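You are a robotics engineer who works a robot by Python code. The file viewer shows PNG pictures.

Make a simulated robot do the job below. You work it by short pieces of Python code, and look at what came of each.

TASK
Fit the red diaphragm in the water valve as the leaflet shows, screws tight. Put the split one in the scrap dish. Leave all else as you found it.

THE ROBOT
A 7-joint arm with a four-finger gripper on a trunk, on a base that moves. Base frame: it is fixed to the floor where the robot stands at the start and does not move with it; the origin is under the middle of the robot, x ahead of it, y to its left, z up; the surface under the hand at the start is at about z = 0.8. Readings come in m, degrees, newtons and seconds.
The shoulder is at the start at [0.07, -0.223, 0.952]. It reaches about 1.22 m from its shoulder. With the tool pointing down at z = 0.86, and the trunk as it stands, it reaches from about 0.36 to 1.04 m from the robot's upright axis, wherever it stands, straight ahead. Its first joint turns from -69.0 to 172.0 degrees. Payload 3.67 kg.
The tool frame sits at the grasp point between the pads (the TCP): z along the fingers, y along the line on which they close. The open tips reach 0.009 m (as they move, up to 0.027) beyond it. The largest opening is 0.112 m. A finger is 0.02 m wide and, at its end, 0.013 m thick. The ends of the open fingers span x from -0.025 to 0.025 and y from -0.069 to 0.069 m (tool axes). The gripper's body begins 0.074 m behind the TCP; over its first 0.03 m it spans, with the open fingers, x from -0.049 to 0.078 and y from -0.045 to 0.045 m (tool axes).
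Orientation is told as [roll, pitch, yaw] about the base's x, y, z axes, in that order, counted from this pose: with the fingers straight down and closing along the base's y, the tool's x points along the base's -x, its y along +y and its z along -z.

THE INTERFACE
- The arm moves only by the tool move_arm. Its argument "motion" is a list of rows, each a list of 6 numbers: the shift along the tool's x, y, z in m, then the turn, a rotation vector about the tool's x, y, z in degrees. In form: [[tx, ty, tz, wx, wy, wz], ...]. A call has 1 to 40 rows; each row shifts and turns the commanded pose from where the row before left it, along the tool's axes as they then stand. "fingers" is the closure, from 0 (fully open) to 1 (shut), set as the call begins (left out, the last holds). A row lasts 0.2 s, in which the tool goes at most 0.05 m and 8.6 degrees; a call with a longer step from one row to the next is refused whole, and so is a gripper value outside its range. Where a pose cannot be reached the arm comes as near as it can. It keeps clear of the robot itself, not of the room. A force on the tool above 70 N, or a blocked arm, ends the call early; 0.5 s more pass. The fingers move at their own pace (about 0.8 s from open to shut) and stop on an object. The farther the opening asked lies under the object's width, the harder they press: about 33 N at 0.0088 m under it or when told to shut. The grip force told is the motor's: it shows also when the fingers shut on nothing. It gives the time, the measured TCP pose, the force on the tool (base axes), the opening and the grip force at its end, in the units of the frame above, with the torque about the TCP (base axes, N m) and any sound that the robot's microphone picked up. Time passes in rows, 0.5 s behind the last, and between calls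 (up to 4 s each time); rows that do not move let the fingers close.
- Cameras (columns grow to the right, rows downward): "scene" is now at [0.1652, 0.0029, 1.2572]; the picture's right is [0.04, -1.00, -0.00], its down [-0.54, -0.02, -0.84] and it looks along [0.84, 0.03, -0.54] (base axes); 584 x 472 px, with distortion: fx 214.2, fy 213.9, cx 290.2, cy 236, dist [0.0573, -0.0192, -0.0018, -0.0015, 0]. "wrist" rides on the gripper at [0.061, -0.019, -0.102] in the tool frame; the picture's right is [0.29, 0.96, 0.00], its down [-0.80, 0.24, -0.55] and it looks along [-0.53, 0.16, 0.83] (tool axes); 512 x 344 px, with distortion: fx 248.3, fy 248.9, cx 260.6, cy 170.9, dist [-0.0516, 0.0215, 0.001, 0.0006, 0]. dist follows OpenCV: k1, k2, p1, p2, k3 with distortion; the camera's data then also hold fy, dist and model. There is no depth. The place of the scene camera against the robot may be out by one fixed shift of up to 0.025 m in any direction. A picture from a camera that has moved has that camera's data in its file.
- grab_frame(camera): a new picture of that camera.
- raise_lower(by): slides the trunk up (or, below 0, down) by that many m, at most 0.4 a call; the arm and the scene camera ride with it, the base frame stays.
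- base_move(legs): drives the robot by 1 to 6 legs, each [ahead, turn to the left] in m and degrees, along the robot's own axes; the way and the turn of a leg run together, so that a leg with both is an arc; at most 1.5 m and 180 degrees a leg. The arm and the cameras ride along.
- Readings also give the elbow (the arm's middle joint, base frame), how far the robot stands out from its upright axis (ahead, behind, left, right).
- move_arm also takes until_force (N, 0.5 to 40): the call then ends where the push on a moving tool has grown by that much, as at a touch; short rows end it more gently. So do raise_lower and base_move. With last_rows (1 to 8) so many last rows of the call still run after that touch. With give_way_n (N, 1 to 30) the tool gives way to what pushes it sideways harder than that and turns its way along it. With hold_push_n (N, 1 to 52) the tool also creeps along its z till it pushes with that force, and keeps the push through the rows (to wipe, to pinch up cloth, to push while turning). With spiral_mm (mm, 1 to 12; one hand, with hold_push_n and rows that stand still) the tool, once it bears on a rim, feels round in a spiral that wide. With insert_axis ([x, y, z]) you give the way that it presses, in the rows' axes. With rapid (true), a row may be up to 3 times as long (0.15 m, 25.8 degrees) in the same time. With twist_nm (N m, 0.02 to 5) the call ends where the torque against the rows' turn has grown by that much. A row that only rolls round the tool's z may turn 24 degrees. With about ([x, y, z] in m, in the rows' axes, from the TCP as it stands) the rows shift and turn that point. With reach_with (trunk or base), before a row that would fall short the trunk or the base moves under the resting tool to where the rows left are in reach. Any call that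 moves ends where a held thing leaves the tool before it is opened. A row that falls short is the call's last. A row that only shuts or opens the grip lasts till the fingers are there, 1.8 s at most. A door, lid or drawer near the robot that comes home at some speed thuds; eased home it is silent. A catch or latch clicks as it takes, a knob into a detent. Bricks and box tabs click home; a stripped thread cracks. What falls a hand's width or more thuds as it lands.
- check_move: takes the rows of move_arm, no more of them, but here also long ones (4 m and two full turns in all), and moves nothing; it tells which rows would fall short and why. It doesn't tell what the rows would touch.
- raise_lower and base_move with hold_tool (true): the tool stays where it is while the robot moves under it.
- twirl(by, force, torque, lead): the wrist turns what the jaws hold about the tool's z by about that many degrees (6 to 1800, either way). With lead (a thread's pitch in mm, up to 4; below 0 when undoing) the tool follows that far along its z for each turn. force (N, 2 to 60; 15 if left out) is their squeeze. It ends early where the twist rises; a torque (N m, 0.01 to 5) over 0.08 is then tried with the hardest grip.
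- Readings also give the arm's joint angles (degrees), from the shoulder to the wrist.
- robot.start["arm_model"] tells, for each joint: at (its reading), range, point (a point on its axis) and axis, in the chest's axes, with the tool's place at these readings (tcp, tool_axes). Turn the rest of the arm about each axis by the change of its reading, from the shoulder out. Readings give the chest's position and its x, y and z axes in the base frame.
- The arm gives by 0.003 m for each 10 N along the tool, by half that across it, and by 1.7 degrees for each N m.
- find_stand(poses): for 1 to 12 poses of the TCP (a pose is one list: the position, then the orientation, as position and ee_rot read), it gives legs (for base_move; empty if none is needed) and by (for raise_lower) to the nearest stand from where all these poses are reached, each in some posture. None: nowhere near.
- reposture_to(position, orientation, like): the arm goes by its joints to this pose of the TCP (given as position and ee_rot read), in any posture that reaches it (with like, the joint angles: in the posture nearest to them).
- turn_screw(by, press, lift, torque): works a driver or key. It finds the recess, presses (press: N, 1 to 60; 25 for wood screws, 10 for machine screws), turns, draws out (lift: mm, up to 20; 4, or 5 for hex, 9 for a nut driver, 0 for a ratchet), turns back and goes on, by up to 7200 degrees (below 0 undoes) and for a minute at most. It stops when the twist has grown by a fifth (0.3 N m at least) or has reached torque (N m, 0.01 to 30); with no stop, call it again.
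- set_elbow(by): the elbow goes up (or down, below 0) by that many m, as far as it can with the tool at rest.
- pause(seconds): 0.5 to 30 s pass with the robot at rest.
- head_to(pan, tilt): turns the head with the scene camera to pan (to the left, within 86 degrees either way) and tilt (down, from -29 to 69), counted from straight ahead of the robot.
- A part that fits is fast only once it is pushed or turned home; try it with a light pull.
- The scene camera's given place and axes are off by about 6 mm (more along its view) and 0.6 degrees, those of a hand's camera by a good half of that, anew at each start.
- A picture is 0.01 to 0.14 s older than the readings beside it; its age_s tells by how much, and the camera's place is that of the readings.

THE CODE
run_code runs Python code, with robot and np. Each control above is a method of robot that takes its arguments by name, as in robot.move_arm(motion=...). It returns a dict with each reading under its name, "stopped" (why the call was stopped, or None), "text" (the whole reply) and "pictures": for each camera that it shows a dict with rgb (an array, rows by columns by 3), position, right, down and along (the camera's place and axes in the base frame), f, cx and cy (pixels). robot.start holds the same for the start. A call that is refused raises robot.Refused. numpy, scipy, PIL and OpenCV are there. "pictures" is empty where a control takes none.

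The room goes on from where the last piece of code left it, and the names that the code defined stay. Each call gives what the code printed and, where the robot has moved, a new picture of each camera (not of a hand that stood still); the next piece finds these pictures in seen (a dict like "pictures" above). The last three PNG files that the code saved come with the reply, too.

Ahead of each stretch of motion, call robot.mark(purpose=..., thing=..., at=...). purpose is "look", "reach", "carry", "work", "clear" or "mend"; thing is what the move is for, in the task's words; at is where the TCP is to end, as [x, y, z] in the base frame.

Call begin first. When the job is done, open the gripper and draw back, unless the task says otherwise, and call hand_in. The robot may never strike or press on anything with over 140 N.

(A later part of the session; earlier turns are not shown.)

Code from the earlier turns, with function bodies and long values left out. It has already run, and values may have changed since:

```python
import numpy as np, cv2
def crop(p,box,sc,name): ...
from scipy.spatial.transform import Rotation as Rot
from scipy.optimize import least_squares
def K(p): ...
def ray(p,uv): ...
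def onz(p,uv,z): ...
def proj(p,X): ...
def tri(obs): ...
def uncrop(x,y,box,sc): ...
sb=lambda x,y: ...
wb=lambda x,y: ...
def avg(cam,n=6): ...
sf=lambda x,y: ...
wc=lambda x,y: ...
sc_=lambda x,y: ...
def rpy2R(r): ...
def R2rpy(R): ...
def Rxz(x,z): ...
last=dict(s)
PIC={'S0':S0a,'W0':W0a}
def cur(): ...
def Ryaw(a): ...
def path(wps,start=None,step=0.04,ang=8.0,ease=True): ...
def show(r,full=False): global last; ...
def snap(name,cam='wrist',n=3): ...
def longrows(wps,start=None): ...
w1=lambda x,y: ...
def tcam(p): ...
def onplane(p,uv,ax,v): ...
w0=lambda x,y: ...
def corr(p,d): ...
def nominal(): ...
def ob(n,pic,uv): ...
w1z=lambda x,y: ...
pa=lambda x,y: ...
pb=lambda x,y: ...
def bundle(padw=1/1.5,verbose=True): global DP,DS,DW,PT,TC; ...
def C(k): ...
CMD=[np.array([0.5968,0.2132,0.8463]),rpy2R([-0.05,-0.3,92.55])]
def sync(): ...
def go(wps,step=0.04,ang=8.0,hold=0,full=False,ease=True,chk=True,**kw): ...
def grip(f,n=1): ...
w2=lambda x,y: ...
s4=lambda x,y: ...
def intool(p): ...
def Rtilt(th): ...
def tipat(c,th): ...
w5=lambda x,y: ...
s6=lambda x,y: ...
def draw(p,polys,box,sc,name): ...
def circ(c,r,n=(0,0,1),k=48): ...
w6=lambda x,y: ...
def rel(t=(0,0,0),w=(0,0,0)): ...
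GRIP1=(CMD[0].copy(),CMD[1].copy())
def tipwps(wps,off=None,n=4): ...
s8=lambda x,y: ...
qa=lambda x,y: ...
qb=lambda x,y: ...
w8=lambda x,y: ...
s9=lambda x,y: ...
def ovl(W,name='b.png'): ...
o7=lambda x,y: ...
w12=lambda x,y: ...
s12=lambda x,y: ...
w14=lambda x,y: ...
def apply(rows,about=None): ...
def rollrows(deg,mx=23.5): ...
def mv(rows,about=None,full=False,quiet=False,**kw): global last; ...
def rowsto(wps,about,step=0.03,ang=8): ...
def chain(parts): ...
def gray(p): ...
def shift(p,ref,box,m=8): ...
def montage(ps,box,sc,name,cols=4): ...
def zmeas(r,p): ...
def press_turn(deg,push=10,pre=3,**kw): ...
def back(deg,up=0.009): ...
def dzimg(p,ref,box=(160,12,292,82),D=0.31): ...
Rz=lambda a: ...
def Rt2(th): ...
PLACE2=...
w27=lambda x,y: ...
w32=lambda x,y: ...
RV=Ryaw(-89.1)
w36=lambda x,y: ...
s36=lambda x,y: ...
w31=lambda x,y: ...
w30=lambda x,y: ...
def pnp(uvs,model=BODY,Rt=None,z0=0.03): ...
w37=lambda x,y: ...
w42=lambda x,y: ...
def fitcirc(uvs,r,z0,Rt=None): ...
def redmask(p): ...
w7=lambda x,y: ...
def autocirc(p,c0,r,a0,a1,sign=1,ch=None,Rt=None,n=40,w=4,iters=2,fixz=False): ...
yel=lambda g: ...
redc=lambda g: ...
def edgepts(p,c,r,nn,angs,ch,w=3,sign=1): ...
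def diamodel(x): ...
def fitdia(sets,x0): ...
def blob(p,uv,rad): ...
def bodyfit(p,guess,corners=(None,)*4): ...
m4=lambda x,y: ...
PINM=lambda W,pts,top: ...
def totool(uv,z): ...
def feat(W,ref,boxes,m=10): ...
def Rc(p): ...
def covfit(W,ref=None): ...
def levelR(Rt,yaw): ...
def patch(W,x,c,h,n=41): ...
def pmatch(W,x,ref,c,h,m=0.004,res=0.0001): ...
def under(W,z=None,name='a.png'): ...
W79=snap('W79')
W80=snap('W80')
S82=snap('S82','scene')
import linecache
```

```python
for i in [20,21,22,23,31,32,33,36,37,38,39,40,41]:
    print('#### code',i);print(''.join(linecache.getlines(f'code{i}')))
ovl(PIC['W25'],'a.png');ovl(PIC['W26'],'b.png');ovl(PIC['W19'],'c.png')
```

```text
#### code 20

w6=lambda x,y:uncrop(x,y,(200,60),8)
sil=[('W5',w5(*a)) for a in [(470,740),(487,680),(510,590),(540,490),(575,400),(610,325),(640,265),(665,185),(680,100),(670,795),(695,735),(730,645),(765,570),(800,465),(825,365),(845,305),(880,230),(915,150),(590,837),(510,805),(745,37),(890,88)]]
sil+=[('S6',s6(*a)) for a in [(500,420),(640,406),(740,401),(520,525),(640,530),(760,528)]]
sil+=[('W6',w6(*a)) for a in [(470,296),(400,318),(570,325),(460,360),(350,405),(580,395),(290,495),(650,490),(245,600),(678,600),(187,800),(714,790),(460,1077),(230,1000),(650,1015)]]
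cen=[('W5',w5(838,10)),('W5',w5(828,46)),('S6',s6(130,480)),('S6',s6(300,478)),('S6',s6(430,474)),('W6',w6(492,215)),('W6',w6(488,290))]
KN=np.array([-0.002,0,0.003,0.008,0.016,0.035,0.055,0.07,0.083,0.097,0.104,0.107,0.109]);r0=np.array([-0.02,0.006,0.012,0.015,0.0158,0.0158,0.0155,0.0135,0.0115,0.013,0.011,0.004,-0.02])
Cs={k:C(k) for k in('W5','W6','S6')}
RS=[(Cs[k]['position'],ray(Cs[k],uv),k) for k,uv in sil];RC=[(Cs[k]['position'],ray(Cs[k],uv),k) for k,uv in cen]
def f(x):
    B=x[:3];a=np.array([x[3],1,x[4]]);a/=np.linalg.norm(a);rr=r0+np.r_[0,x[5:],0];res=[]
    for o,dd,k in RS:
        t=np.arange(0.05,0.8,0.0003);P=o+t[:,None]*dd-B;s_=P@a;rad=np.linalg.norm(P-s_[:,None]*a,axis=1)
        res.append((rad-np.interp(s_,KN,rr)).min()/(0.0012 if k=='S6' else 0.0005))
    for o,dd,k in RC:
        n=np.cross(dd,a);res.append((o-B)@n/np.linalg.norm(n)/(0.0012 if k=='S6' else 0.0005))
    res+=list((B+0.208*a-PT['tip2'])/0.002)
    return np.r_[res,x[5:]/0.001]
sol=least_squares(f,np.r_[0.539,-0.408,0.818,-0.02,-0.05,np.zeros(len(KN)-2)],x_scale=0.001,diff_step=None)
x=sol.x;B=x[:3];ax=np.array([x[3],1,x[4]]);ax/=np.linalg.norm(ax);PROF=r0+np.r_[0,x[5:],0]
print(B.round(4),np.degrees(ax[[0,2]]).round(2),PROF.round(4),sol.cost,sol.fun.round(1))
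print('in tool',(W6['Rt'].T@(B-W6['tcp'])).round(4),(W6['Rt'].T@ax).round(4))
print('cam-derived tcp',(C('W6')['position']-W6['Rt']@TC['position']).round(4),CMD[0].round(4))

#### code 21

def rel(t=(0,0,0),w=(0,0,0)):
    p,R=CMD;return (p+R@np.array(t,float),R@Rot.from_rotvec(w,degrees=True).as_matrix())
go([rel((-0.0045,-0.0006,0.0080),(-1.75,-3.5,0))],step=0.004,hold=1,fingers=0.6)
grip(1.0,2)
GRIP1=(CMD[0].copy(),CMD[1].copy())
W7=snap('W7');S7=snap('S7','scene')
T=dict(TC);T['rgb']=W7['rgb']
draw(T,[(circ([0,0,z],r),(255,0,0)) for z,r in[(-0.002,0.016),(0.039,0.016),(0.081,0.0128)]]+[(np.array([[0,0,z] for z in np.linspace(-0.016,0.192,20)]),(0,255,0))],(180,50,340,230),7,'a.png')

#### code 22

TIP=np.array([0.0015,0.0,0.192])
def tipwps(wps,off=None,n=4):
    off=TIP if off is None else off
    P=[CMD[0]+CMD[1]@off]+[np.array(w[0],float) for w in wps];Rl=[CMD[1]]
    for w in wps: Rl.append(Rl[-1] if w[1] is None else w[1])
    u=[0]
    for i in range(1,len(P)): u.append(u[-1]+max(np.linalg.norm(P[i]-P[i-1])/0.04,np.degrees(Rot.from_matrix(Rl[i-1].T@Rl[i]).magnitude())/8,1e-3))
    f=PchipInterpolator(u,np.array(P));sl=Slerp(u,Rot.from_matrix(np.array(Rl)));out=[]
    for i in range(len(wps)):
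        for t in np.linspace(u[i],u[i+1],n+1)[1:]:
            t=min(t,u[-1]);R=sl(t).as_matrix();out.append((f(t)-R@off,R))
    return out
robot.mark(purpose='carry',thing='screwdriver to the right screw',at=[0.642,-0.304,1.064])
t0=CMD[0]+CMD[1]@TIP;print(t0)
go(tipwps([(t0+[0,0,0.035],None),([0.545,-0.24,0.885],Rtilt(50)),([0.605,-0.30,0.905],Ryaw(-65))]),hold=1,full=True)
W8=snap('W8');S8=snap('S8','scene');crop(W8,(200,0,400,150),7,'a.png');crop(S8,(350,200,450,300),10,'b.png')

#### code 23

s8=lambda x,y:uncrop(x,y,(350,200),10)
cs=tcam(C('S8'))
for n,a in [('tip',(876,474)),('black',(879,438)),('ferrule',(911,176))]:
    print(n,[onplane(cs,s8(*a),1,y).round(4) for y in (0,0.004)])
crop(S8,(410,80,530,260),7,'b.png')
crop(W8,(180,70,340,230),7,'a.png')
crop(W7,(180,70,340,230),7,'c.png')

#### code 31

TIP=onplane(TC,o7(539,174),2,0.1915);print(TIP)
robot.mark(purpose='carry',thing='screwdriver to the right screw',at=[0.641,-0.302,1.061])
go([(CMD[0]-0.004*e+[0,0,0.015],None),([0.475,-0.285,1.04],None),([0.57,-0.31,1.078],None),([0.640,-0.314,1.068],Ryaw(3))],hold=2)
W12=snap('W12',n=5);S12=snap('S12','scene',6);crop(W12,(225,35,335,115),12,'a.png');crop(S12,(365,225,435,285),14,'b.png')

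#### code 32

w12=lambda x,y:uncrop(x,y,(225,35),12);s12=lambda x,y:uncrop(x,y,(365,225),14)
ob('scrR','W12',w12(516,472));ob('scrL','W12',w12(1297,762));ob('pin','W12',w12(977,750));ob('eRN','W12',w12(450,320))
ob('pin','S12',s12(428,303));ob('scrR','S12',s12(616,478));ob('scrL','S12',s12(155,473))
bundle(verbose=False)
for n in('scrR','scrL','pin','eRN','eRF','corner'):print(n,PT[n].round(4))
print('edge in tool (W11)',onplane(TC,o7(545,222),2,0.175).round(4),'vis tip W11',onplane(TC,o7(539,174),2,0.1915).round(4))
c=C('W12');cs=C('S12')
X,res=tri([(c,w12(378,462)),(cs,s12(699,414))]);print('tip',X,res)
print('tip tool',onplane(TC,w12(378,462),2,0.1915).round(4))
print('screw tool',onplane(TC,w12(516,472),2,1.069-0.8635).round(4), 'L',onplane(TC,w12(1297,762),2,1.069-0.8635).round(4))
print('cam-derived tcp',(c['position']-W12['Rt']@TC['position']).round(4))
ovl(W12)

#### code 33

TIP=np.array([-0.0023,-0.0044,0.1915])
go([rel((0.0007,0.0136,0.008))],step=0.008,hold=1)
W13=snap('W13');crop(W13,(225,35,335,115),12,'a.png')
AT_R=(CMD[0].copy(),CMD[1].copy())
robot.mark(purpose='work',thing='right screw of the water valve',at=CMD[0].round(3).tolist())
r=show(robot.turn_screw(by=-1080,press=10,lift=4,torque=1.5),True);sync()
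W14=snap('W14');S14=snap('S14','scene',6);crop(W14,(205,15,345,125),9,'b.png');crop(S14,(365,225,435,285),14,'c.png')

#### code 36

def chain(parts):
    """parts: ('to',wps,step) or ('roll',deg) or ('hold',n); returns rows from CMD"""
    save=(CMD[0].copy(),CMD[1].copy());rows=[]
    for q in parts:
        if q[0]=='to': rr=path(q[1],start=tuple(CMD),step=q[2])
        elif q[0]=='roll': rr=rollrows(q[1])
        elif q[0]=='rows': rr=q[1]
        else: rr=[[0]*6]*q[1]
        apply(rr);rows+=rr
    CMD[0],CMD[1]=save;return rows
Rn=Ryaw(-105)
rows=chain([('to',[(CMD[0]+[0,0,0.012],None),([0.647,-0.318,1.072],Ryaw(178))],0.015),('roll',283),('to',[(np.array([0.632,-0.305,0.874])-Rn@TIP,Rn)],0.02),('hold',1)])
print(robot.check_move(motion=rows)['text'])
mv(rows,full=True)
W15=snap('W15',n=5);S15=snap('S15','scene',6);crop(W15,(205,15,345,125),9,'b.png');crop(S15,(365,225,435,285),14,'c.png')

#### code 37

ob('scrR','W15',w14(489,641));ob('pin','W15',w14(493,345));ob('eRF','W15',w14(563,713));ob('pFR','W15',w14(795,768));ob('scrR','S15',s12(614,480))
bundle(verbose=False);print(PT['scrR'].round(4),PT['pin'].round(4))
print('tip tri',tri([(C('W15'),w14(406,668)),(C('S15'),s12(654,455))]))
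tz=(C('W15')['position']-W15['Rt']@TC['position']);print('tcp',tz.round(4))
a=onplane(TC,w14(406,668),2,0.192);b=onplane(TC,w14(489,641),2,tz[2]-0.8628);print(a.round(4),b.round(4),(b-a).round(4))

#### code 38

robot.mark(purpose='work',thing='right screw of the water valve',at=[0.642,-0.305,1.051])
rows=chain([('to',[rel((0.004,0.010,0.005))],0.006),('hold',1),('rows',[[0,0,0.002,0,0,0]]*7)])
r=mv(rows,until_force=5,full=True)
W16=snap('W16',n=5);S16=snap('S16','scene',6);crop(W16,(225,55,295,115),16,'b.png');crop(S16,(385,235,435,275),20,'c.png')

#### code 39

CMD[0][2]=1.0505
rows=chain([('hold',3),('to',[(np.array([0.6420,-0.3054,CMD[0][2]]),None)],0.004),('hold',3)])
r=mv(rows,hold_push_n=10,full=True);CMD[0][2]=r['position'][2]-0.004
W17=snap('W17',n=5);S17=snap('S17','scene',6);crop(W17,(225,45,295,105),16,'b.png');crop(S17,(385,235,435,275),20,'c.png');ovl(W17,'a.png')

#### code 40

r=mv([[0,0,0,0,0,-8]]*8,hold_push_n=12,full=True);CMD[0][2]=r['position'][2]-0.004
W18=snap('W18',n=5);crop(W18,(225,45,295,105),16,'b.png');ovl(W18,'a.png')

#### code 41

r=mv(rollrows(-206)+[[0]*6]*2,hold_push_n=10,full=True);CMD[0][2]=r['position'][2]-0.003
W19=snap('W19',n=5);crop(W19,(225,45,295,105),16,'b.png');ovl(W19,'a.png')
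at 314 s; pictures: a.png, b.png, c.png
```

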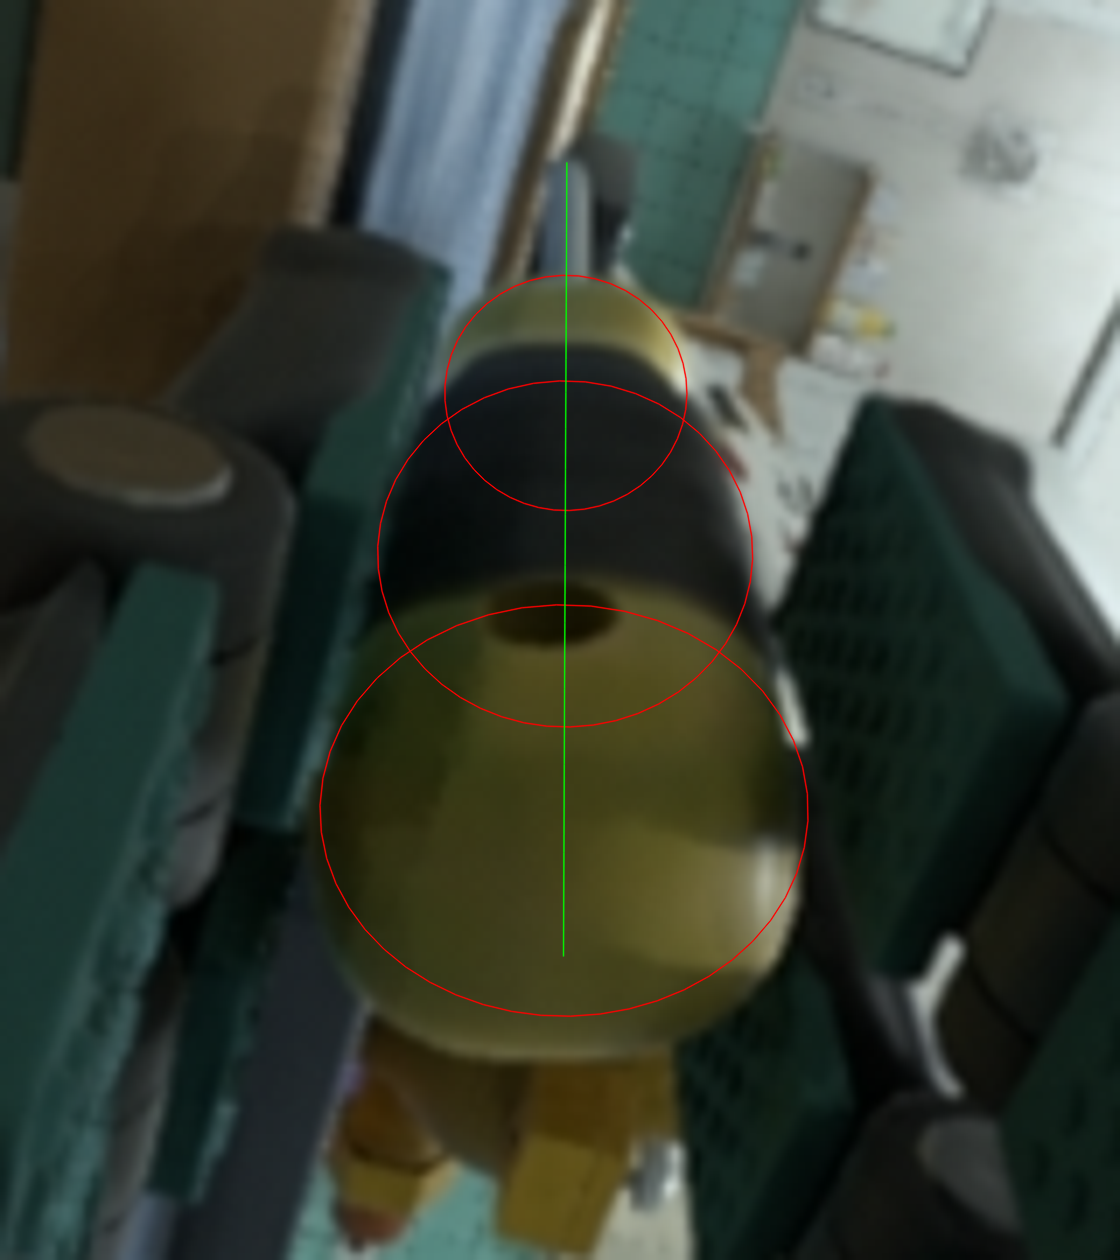

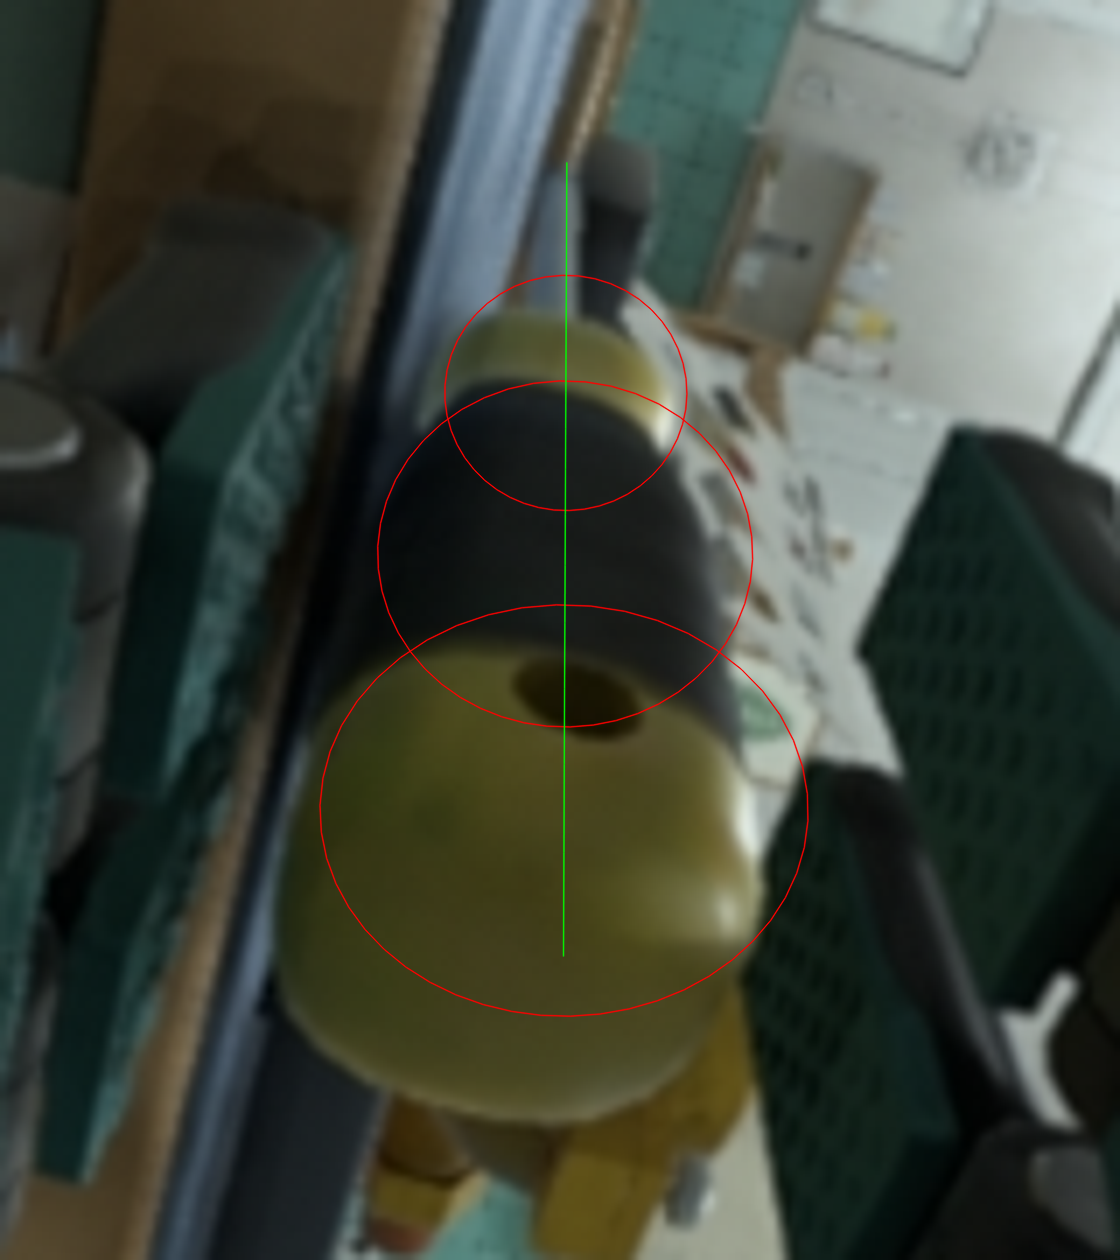

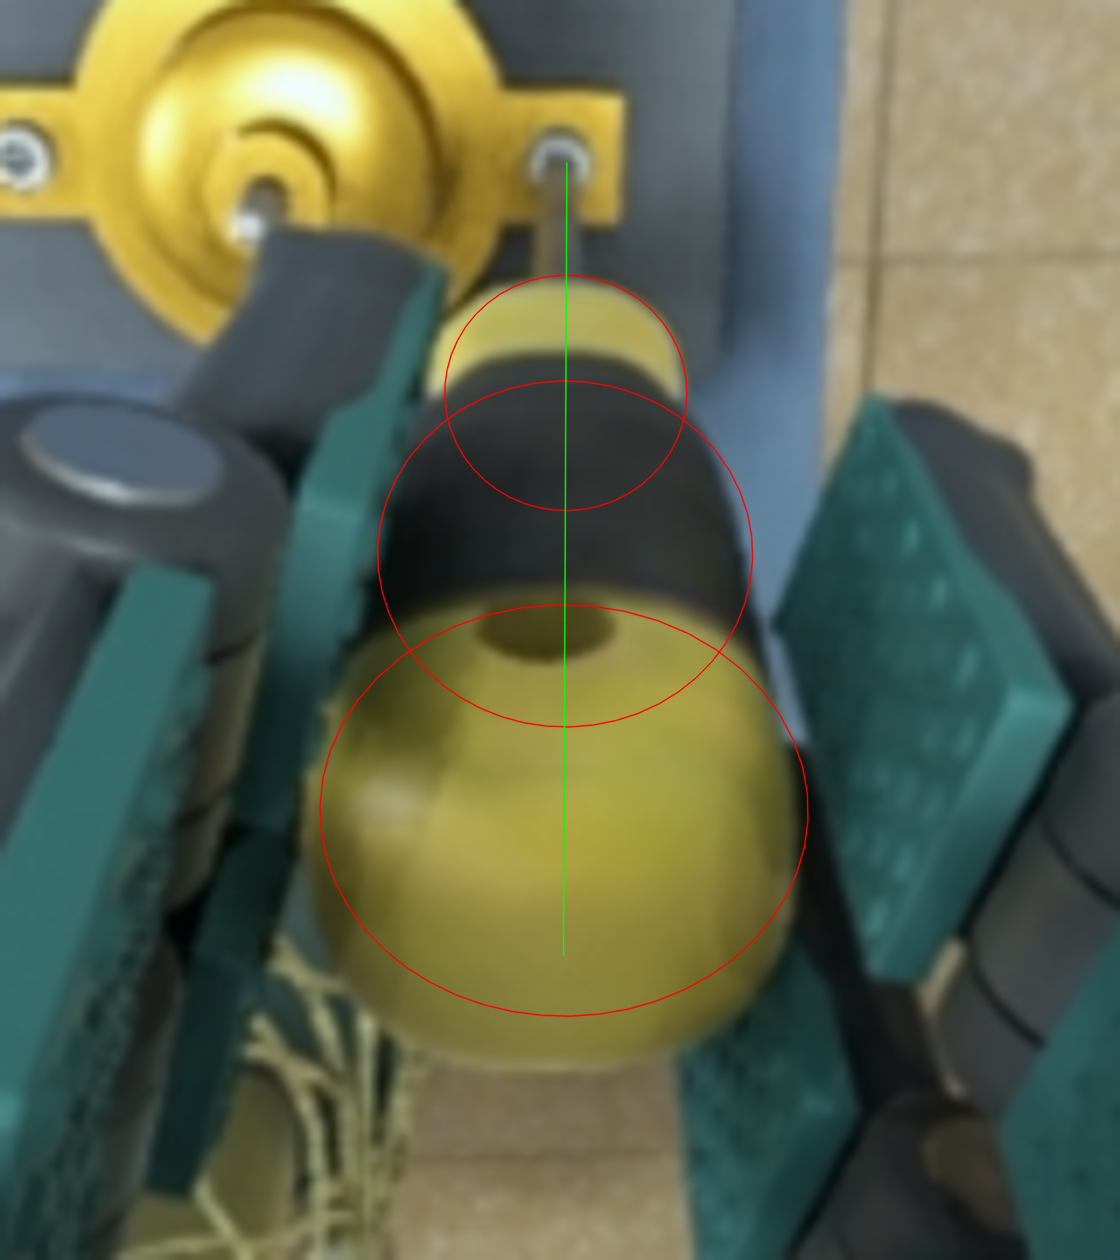

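```python
o7=lambda x,y:uncrop(x,y,(180,50),7)
def off(uvs,ref=((554,850),(565.5,278),(567,160))):
    out=[]
    for (a,b,z) in zip(uvs,ref,(-0.004,0.083,0.1915)):
        out.append((totool(np.array(o7(*a)),z)-totool(np.array(o7(*b)),z))[:2])
    return np.array(out).round(4)
print(off([(519.5,915),(548.5,312),(560,170)]))
print(PLACE2)
for box in [(376,298,392,308),(415,292,437,309)]: print(shift(S82,PIC['S26'],box,4))
montage([PIC['S25'],PIC['S26'],S82],(370,275,490,325),9,'a.png',cols=1)
montage([PIC['W25'],PIC['W26']],(230,60,290,120),15,'b.png')
```

```text
[[-0.0056 -0.0007]
 [-0.0039 -0.0007]
 [-0.0018 -0.0006]]
(array([ 0.54099879, -0.39250115,  0.8212    ]), array([[-9.98629535e-01, -3.28621202e-03, -5.22326859e-02],
       [-5.23359596e-02,  6.27045146e-02,  9.96658964e-01],
       [-7.44881148e-09,  9.98026725e-01, -6.27905673e-02]]), [0.5404, -0.3932, 0.8193])
(array([ 0.16666667, -0.33333333]), 0.9054362177848816)
(array([0., 0.]), 0.9575514793395996)
at 314 s; pictures: a.png, b.png
```

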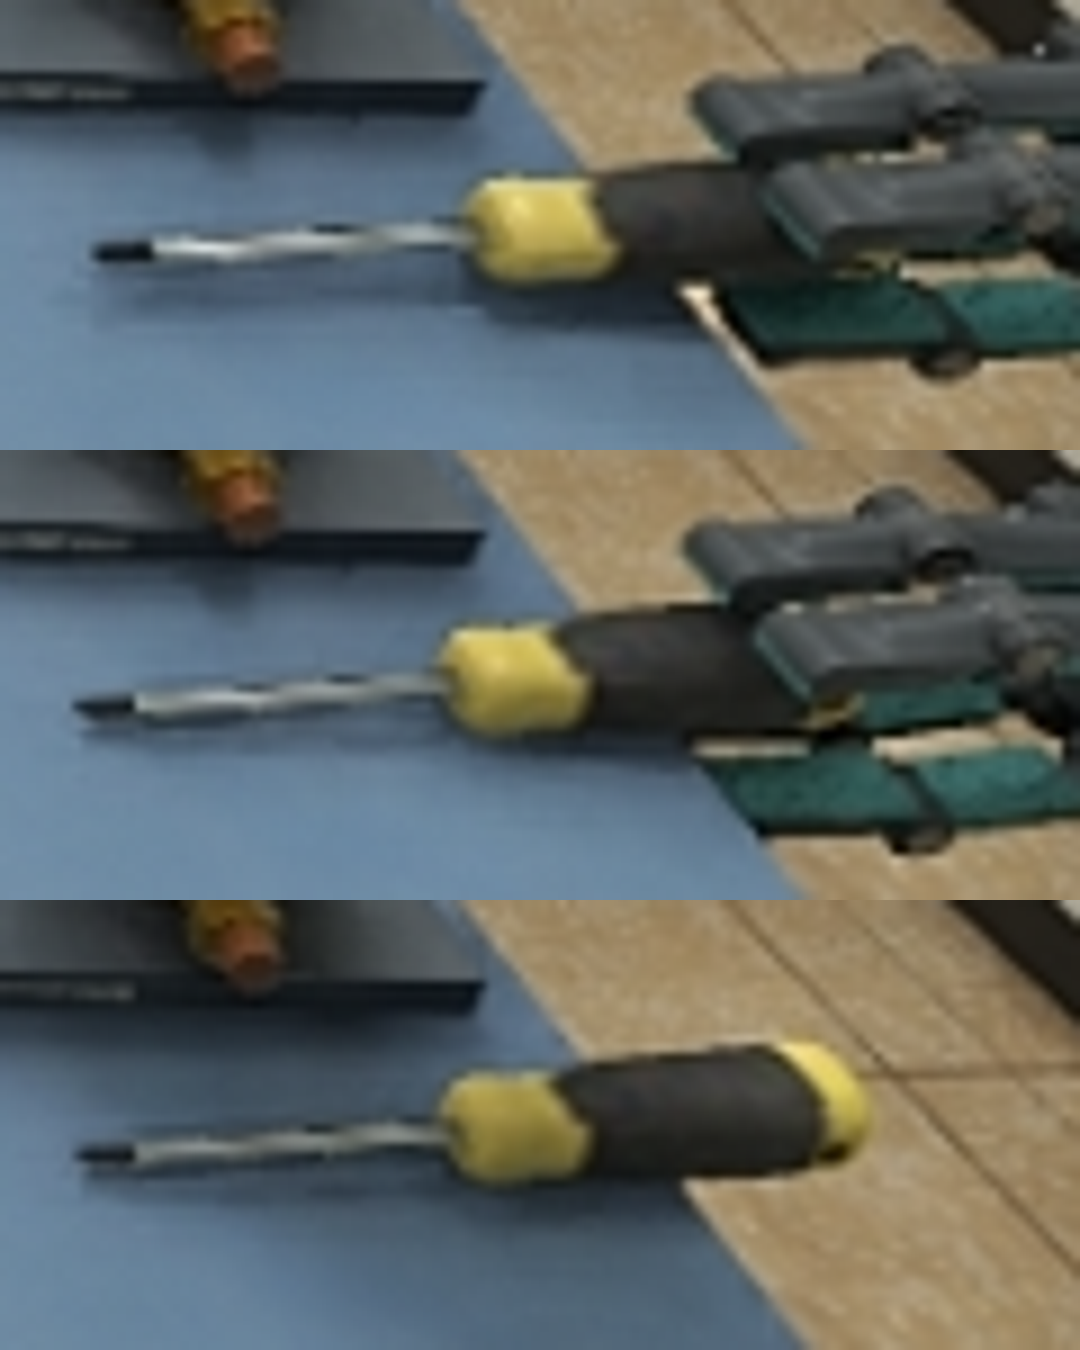

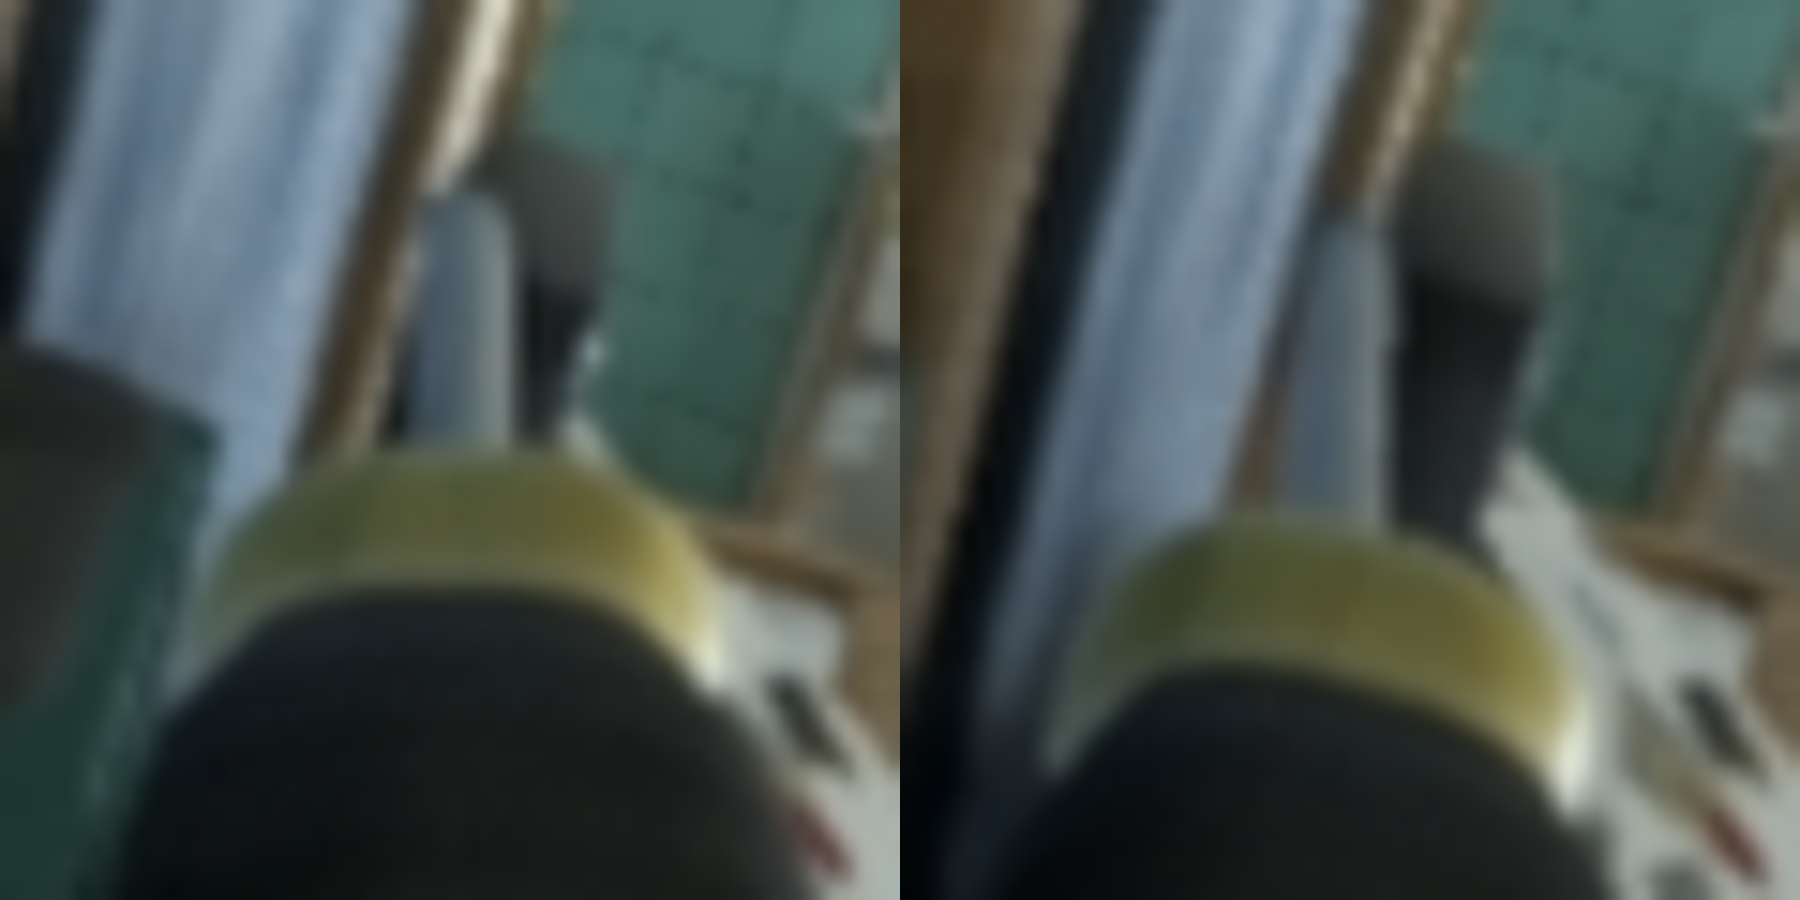

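```python
montage([PIC[k] for k in ['W6','W7','W11','W16','W19','W23','W25','W26']],(205,65,315,225),4,'a.png',cols=4)
for k in ['W6','W7','W11','W16','W19','W23','W25','W26']: print(k,PIC[k]['opening'])
print(GRIP1)
```

```text
W6 0.0561
W7 0.0321
W11 0.0326
W16 0.0326
W19 0.0322
W23 0.0319
W25 0.0319
W26 0.0444
(array([ 0.53952553, -0.39448722,  0.81499953]), array([[-2.26328654e-03,  9.99761178e-01, -2.17362475e-02],
       [ 6.10041985e-02,  2.18338570e-02,  9.97898677e-01],
       [ 9.98134943e-01,  9.32528285e-04, -6.10390457e-02]]))
at 314 s; pictures: a.png
```

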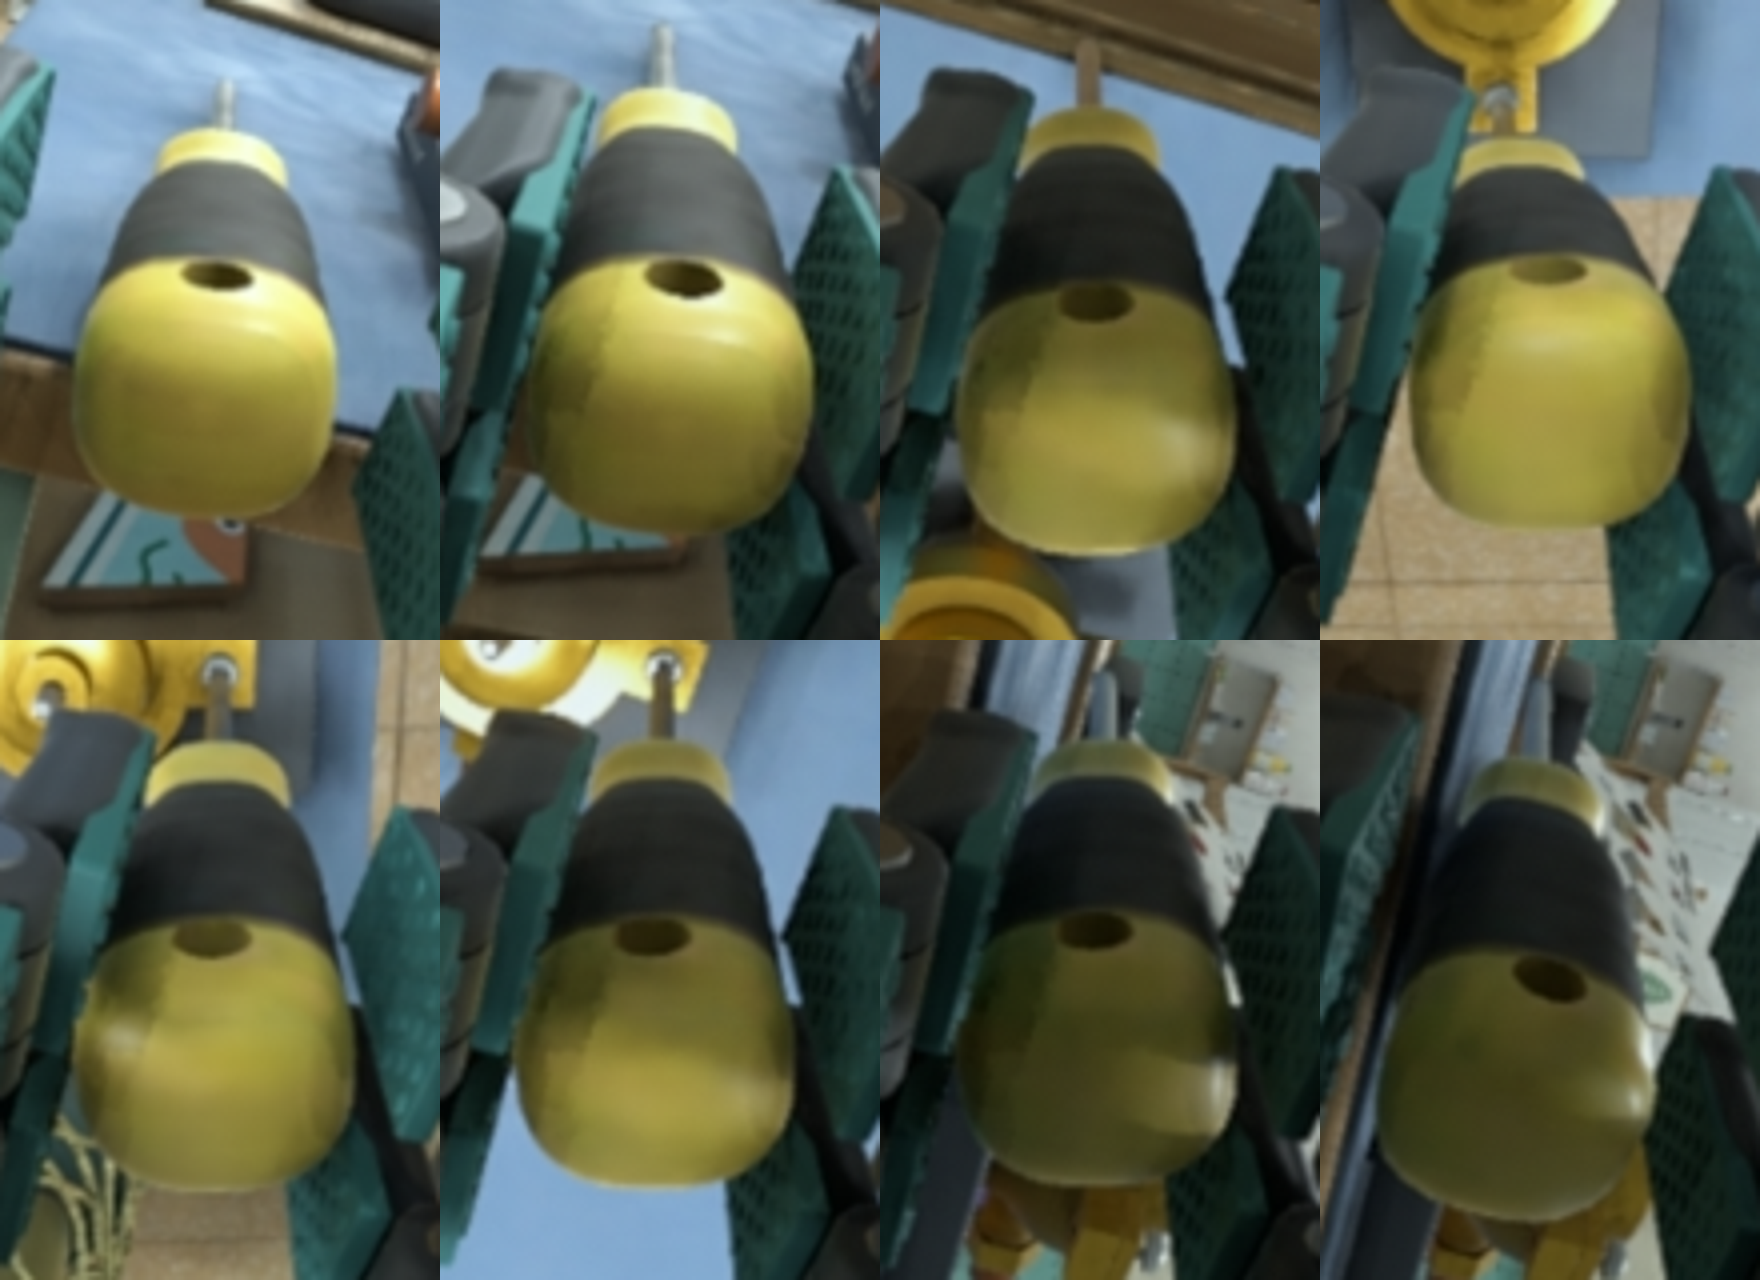

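```python
pP=np.array([0.5408,-0.3930,0.8195]);RP=PLACE2[1]
G2=(pP+RP@np.array([-0.0050,-0.0007,0]),RP@Rot.from_rotvec([0,1.0,0],degrees=True).as_matrix())
gp=lambda t:(G2[0]+G2[1]@np.array(t,float),G2[1])
robot.mark(purpose='reach',thing='screwdriver',at=G2[0].round(3).tolist())
wps=[([0.62,-0.32,0.965],Rt2(22)@Rz(68)),([0.562,-0.445,0.89],Rt2(65)@Rz(22)),gp((0,0.003,-0.06)),gp((0,0,-0.032)),gp((0,0,-0.005))]
r=go(wps,fingers=0.57,hold=2,full=True)
W83=snap('W83');S83=snap('S83','scene');ovl(W83,'a.png');montage([PIC['S26'],S83],(370,275,490,325),12,'b.png',cols=1)
```

```text
t: 319.7
position: [0.5467, -0.3996, 0.8172]
ee_rot: [86.3, 0.1, 3.9]
ft_force: [0.2, 0.1, 0.2]
mean force: [-0.06, -0.01, 0.12]
torque: [-0.01, 0.02, 0.01]
opening: 0.0479
gripper_force: 0.2
joint angles: [143.9, 89.4, 22.3, 109.0, -4.1, -73.7, -12.7]
elbow: [0.1091, -0.7418, 0.944]
joints allow a turn about the tool's z of: [250.0, -160.0]
trunk travel left (down, up): [-0.396, 0.444]
robot x, y, heading: [-0.0006, -0.0013, -0.3]
stands out: [0.616, 0.28, 0.3, 0.817]
chest position: [0.0004, -0.0015, 0.9488]
chest axes: [[1.0, 0.0, -0.0002], [0.0, 1.0, 0.0008], [0.0002, -0.0008, 1.0]]
head pan, tilt: [2.2, 32.9]
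  err mm [ 0.6 -1.8 -1.9] deg [-0.1  0.  -0.1]
at 320 s; pictures: scene, wrist, a.png, b.png
```

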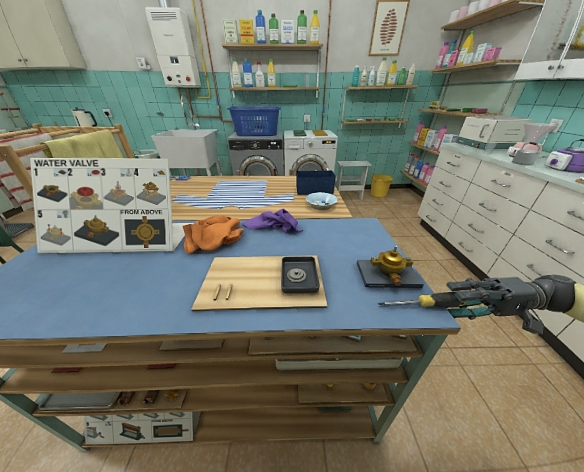

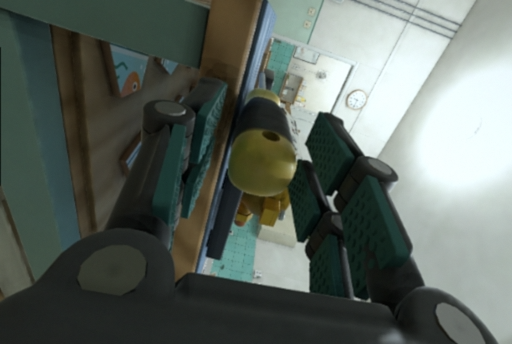

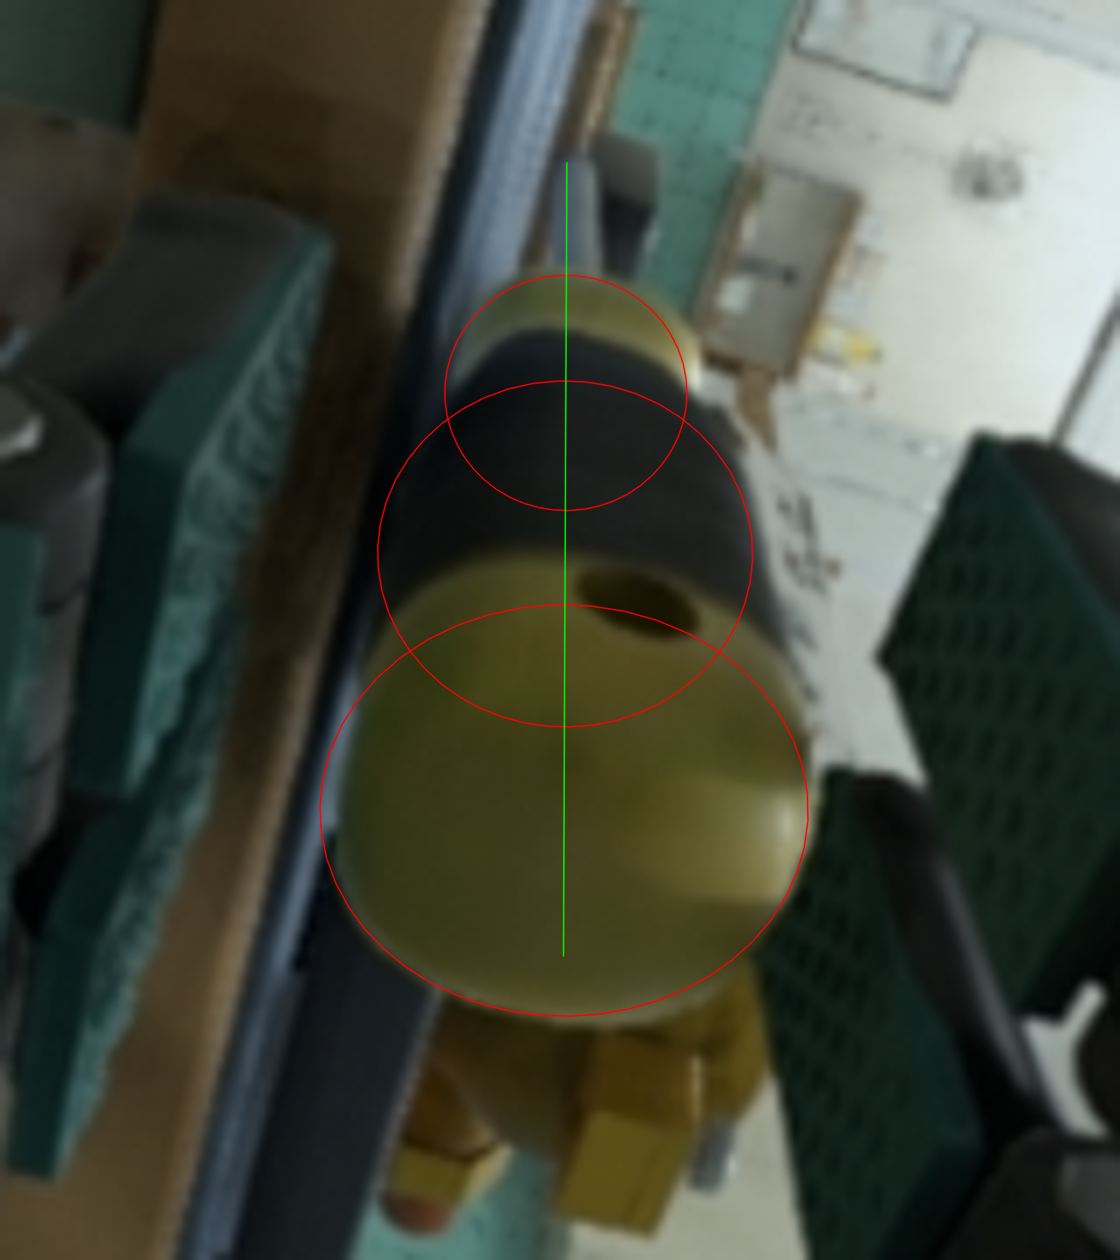

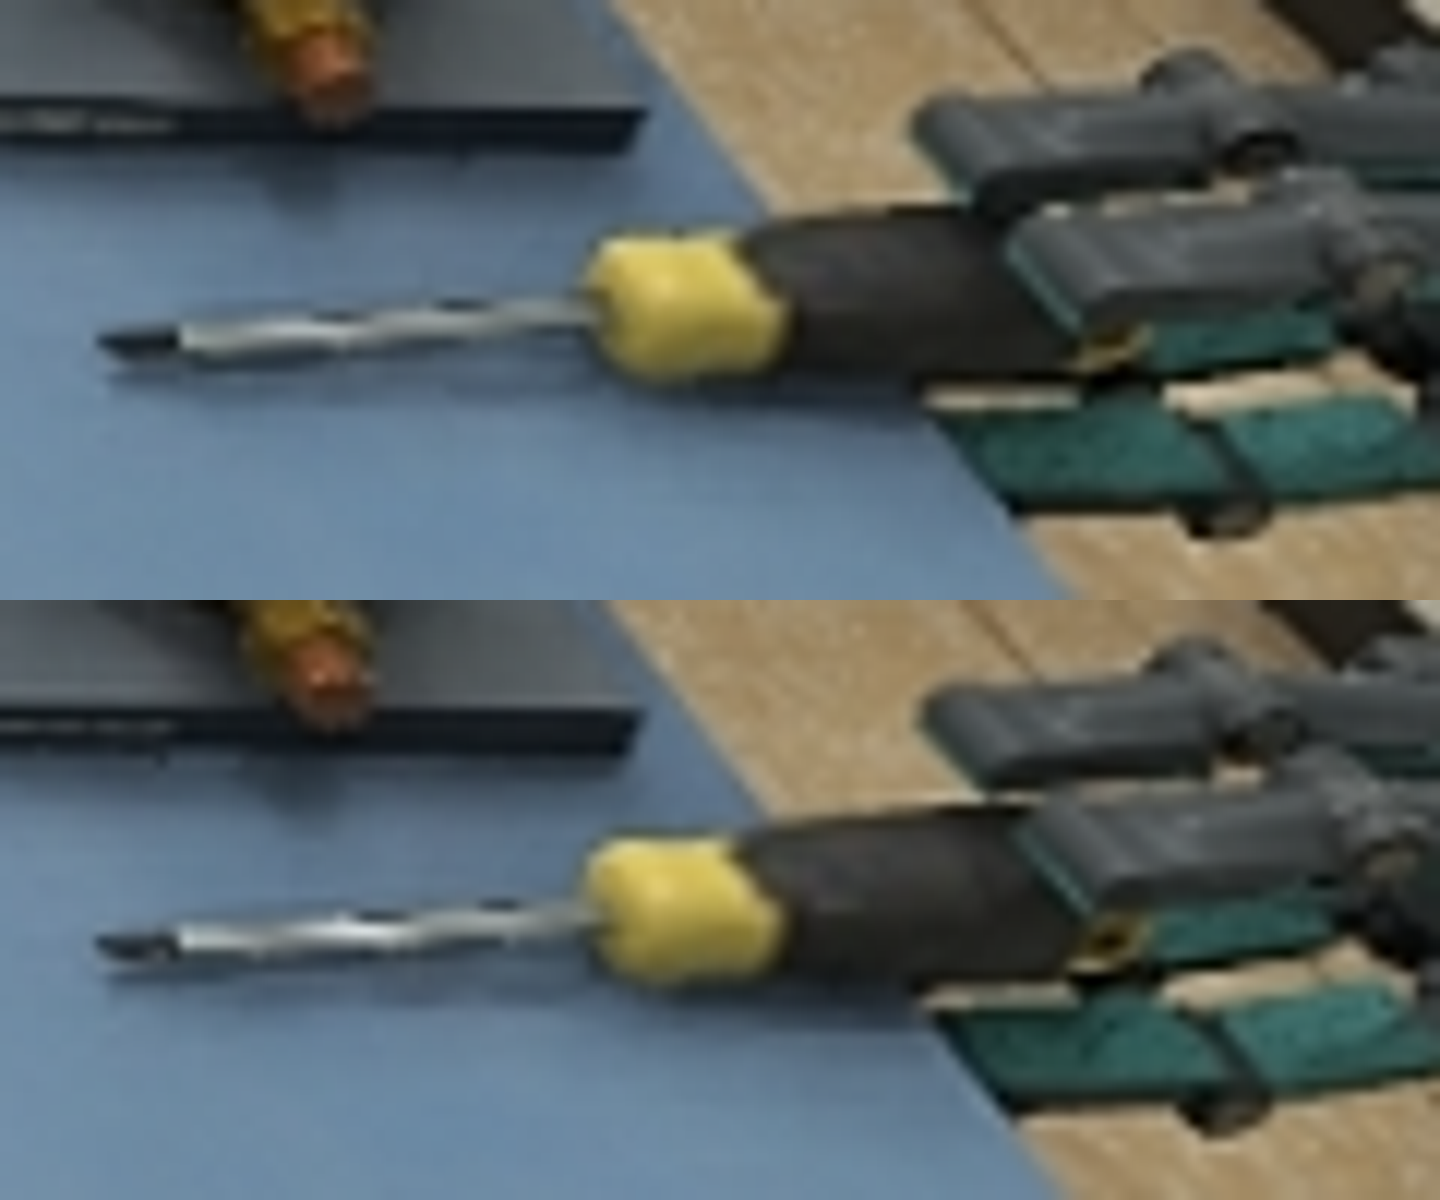

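```python
W26=PIC['W26']
def boxc(b): return np.array([(b[0]+b[2]-1)/2,(b[1]+b[3]-1)/2])
def toolplane(uv,axis,val): return onplane(TC,uv,axis,val)
F=[('hole',(250,141,275,158),0,0.0105),('collar',(243,91,274,110),2,0.085),('buttbot',(232,198,280,214),2,-0.008),('nut',(255,210,282,230),0,-0.098),('pipe',(229,210,250,231),0,-0.045)]
X26=[];U=[]
for n,b,axn,val in F:
    sh,v=shift(W83,W26,b,18);X=toolplane(boxc(b),axn,val);print(n,X.round(4),sh.round(1),round(v,2));X26.append(X);U.append(boxc(b)+sh)
X26=np.array(X26);U=np.array(U)
Rrel=W83['Rt'].T@W26['Rt'];print(Rot.from_matrix(Rrel).as_rotvec(degrees=True))
so=least_squares(lambda t:(proj(TC,X26@Rrel.T+t)-U).ravel(),[0,0,0],x_scale=.001);print(so.x.round(4),so.fun.round(1))
print('driver axis in tool now',(np.array([[-0.0054,-0.0007,0],[-0.0018,-0.0006,0.1915]])@Rrel.T+so.x).round(4))
print('by readings',(W83['Rt'].T@(W26['tcp']-W83['tcp'])).round(4))
print(off([(578.5,815),(580,262),(577,158)]))
```

```text
hole [ 0.0105 -0.0023 -0.0039] [  8.5 -14. ] 0.96
collar [ 0.0028 -0.0027  0.085 ] [ 3.5 -6.8] 0.82
buttbot [-0.0176  0.003  -0.008 ] [  7.5 -14. ] 0.88
nut [-0.098   0.0371  0.0697] [ 3.7 -5. ] 0.97
pipe [-0.045   0.0005  0.0078] [ 3.2 -3.5] 0.92
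[ 0.19999568 -0.91127675 -0.13990972]
[ 0.0074  0.0011 -0.    ] [-0.7 -0.6 -0.1 -0.6 -0.5  3.3 -0.3  1.6  1.9 -3.9]
driver axis in tool now [[ 2.000e-03  4.000e-04 -1.000e-04]
 [ 2.500e-03 -1.000e-04  1.914e-01]]
by readings [0.0059 0.0025 0.0067]
[[0.003  0.0007]
 [0.002  0.001 ]
 [0.0008 0.0014]]
at 320 s; pictures: none, as the robot has not moved
```

```python
X26[4]=toolplane(boxc(F[4][1]),0,-0.165);X26[3]=toolplane(boxc(F[3][1]),0,-0.105);print(X26.round(4))
# add outline width of the butt as a depth cue
so=least_squares(lambda t:(proj(TC,X26@Rrel.T+t)-U).ravel(),[0,0,0],x_scale=.001);print(so.x.round(4),so.fun.round(1))
for tz in [0.002,0.004,0.006]:
    s2=least_squares(lambda t:(proj(TC,X26@Rrel.T+[*t,tz])-U).ravel(),[0,0],x_scale=.001);t=np.r_[s2.x,tz]
    print(tz,t.round(4),round(s2.cost,2),(np.array([[-0.0054,-0.0007,0],[-0.0018,-0.0006,0.1915]])@Rrel.T+t).round(4).tolist())
# scene: finger shift
cs=C('S83');sh,v=shift(S83,PIC['S26'],(455,278,488,302),4);print(sh,v)
P0=W26['tcp']+W26['Rt']@np.array([0.015,0.035,0.0])
for tz in [0.002,0.004,0.006]:
    t=np.array([0.0075-0.5*tz,0.0012+0.17*tz,tz]);P1=W26['tcp']-W83['Rt']@t+W83['Rt']@np.array([0.015,0.0368,0.0]);print(tz,(proj(cs,P1)-proj(cs,P0)).round(2))
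print(shift(S83,PIC['S26'],(415,292,437,309),4))
```

```text
[[ 0.0105 -0.0023 -0.0039]
 [ 0.0028 -0.0027  0.085 ]
 [-0.0176  0.003  -0.008 ]
 [-0.105   0.0396  0.0772]
 [-0.165   0.0215  0.1286]]
[0.005  0.0023 0.0056] [-0.2 -0.7  0.5  0.8  0.3  0.1 -0.3 -0.2 -0.7  0.5]
0.002 [0.0069 0.0016 0.002 ] 4.21 [[0.0015, 0.001, 0.0019], [0.0021, 0.0004, 0.1934]]
0.004 [0.0059 0.002  0.004 ] 1.72 [[0.0005, 0.0013, 0.0039], [0.001, 0.0008, 0.1954]]
0.006 [0.0048 0.0024 0.006 ] 1.17 [[-0.0006, 0.0017, 0.0059], [-0.0001, 0.0011, 0.1974]]
[ 0.33333333 -1.16666667] 0.9137644171714783
0.002 [[-1.02 -2.4 ]]
0.004 [[ 0.17 -2.01]]
0.006 [[ 1.35 -1.63]]
(array([-0.16666667,  0.33333333]), 0.98790043592453)
at 320 s; pictures: none, as the robot has not moved
```

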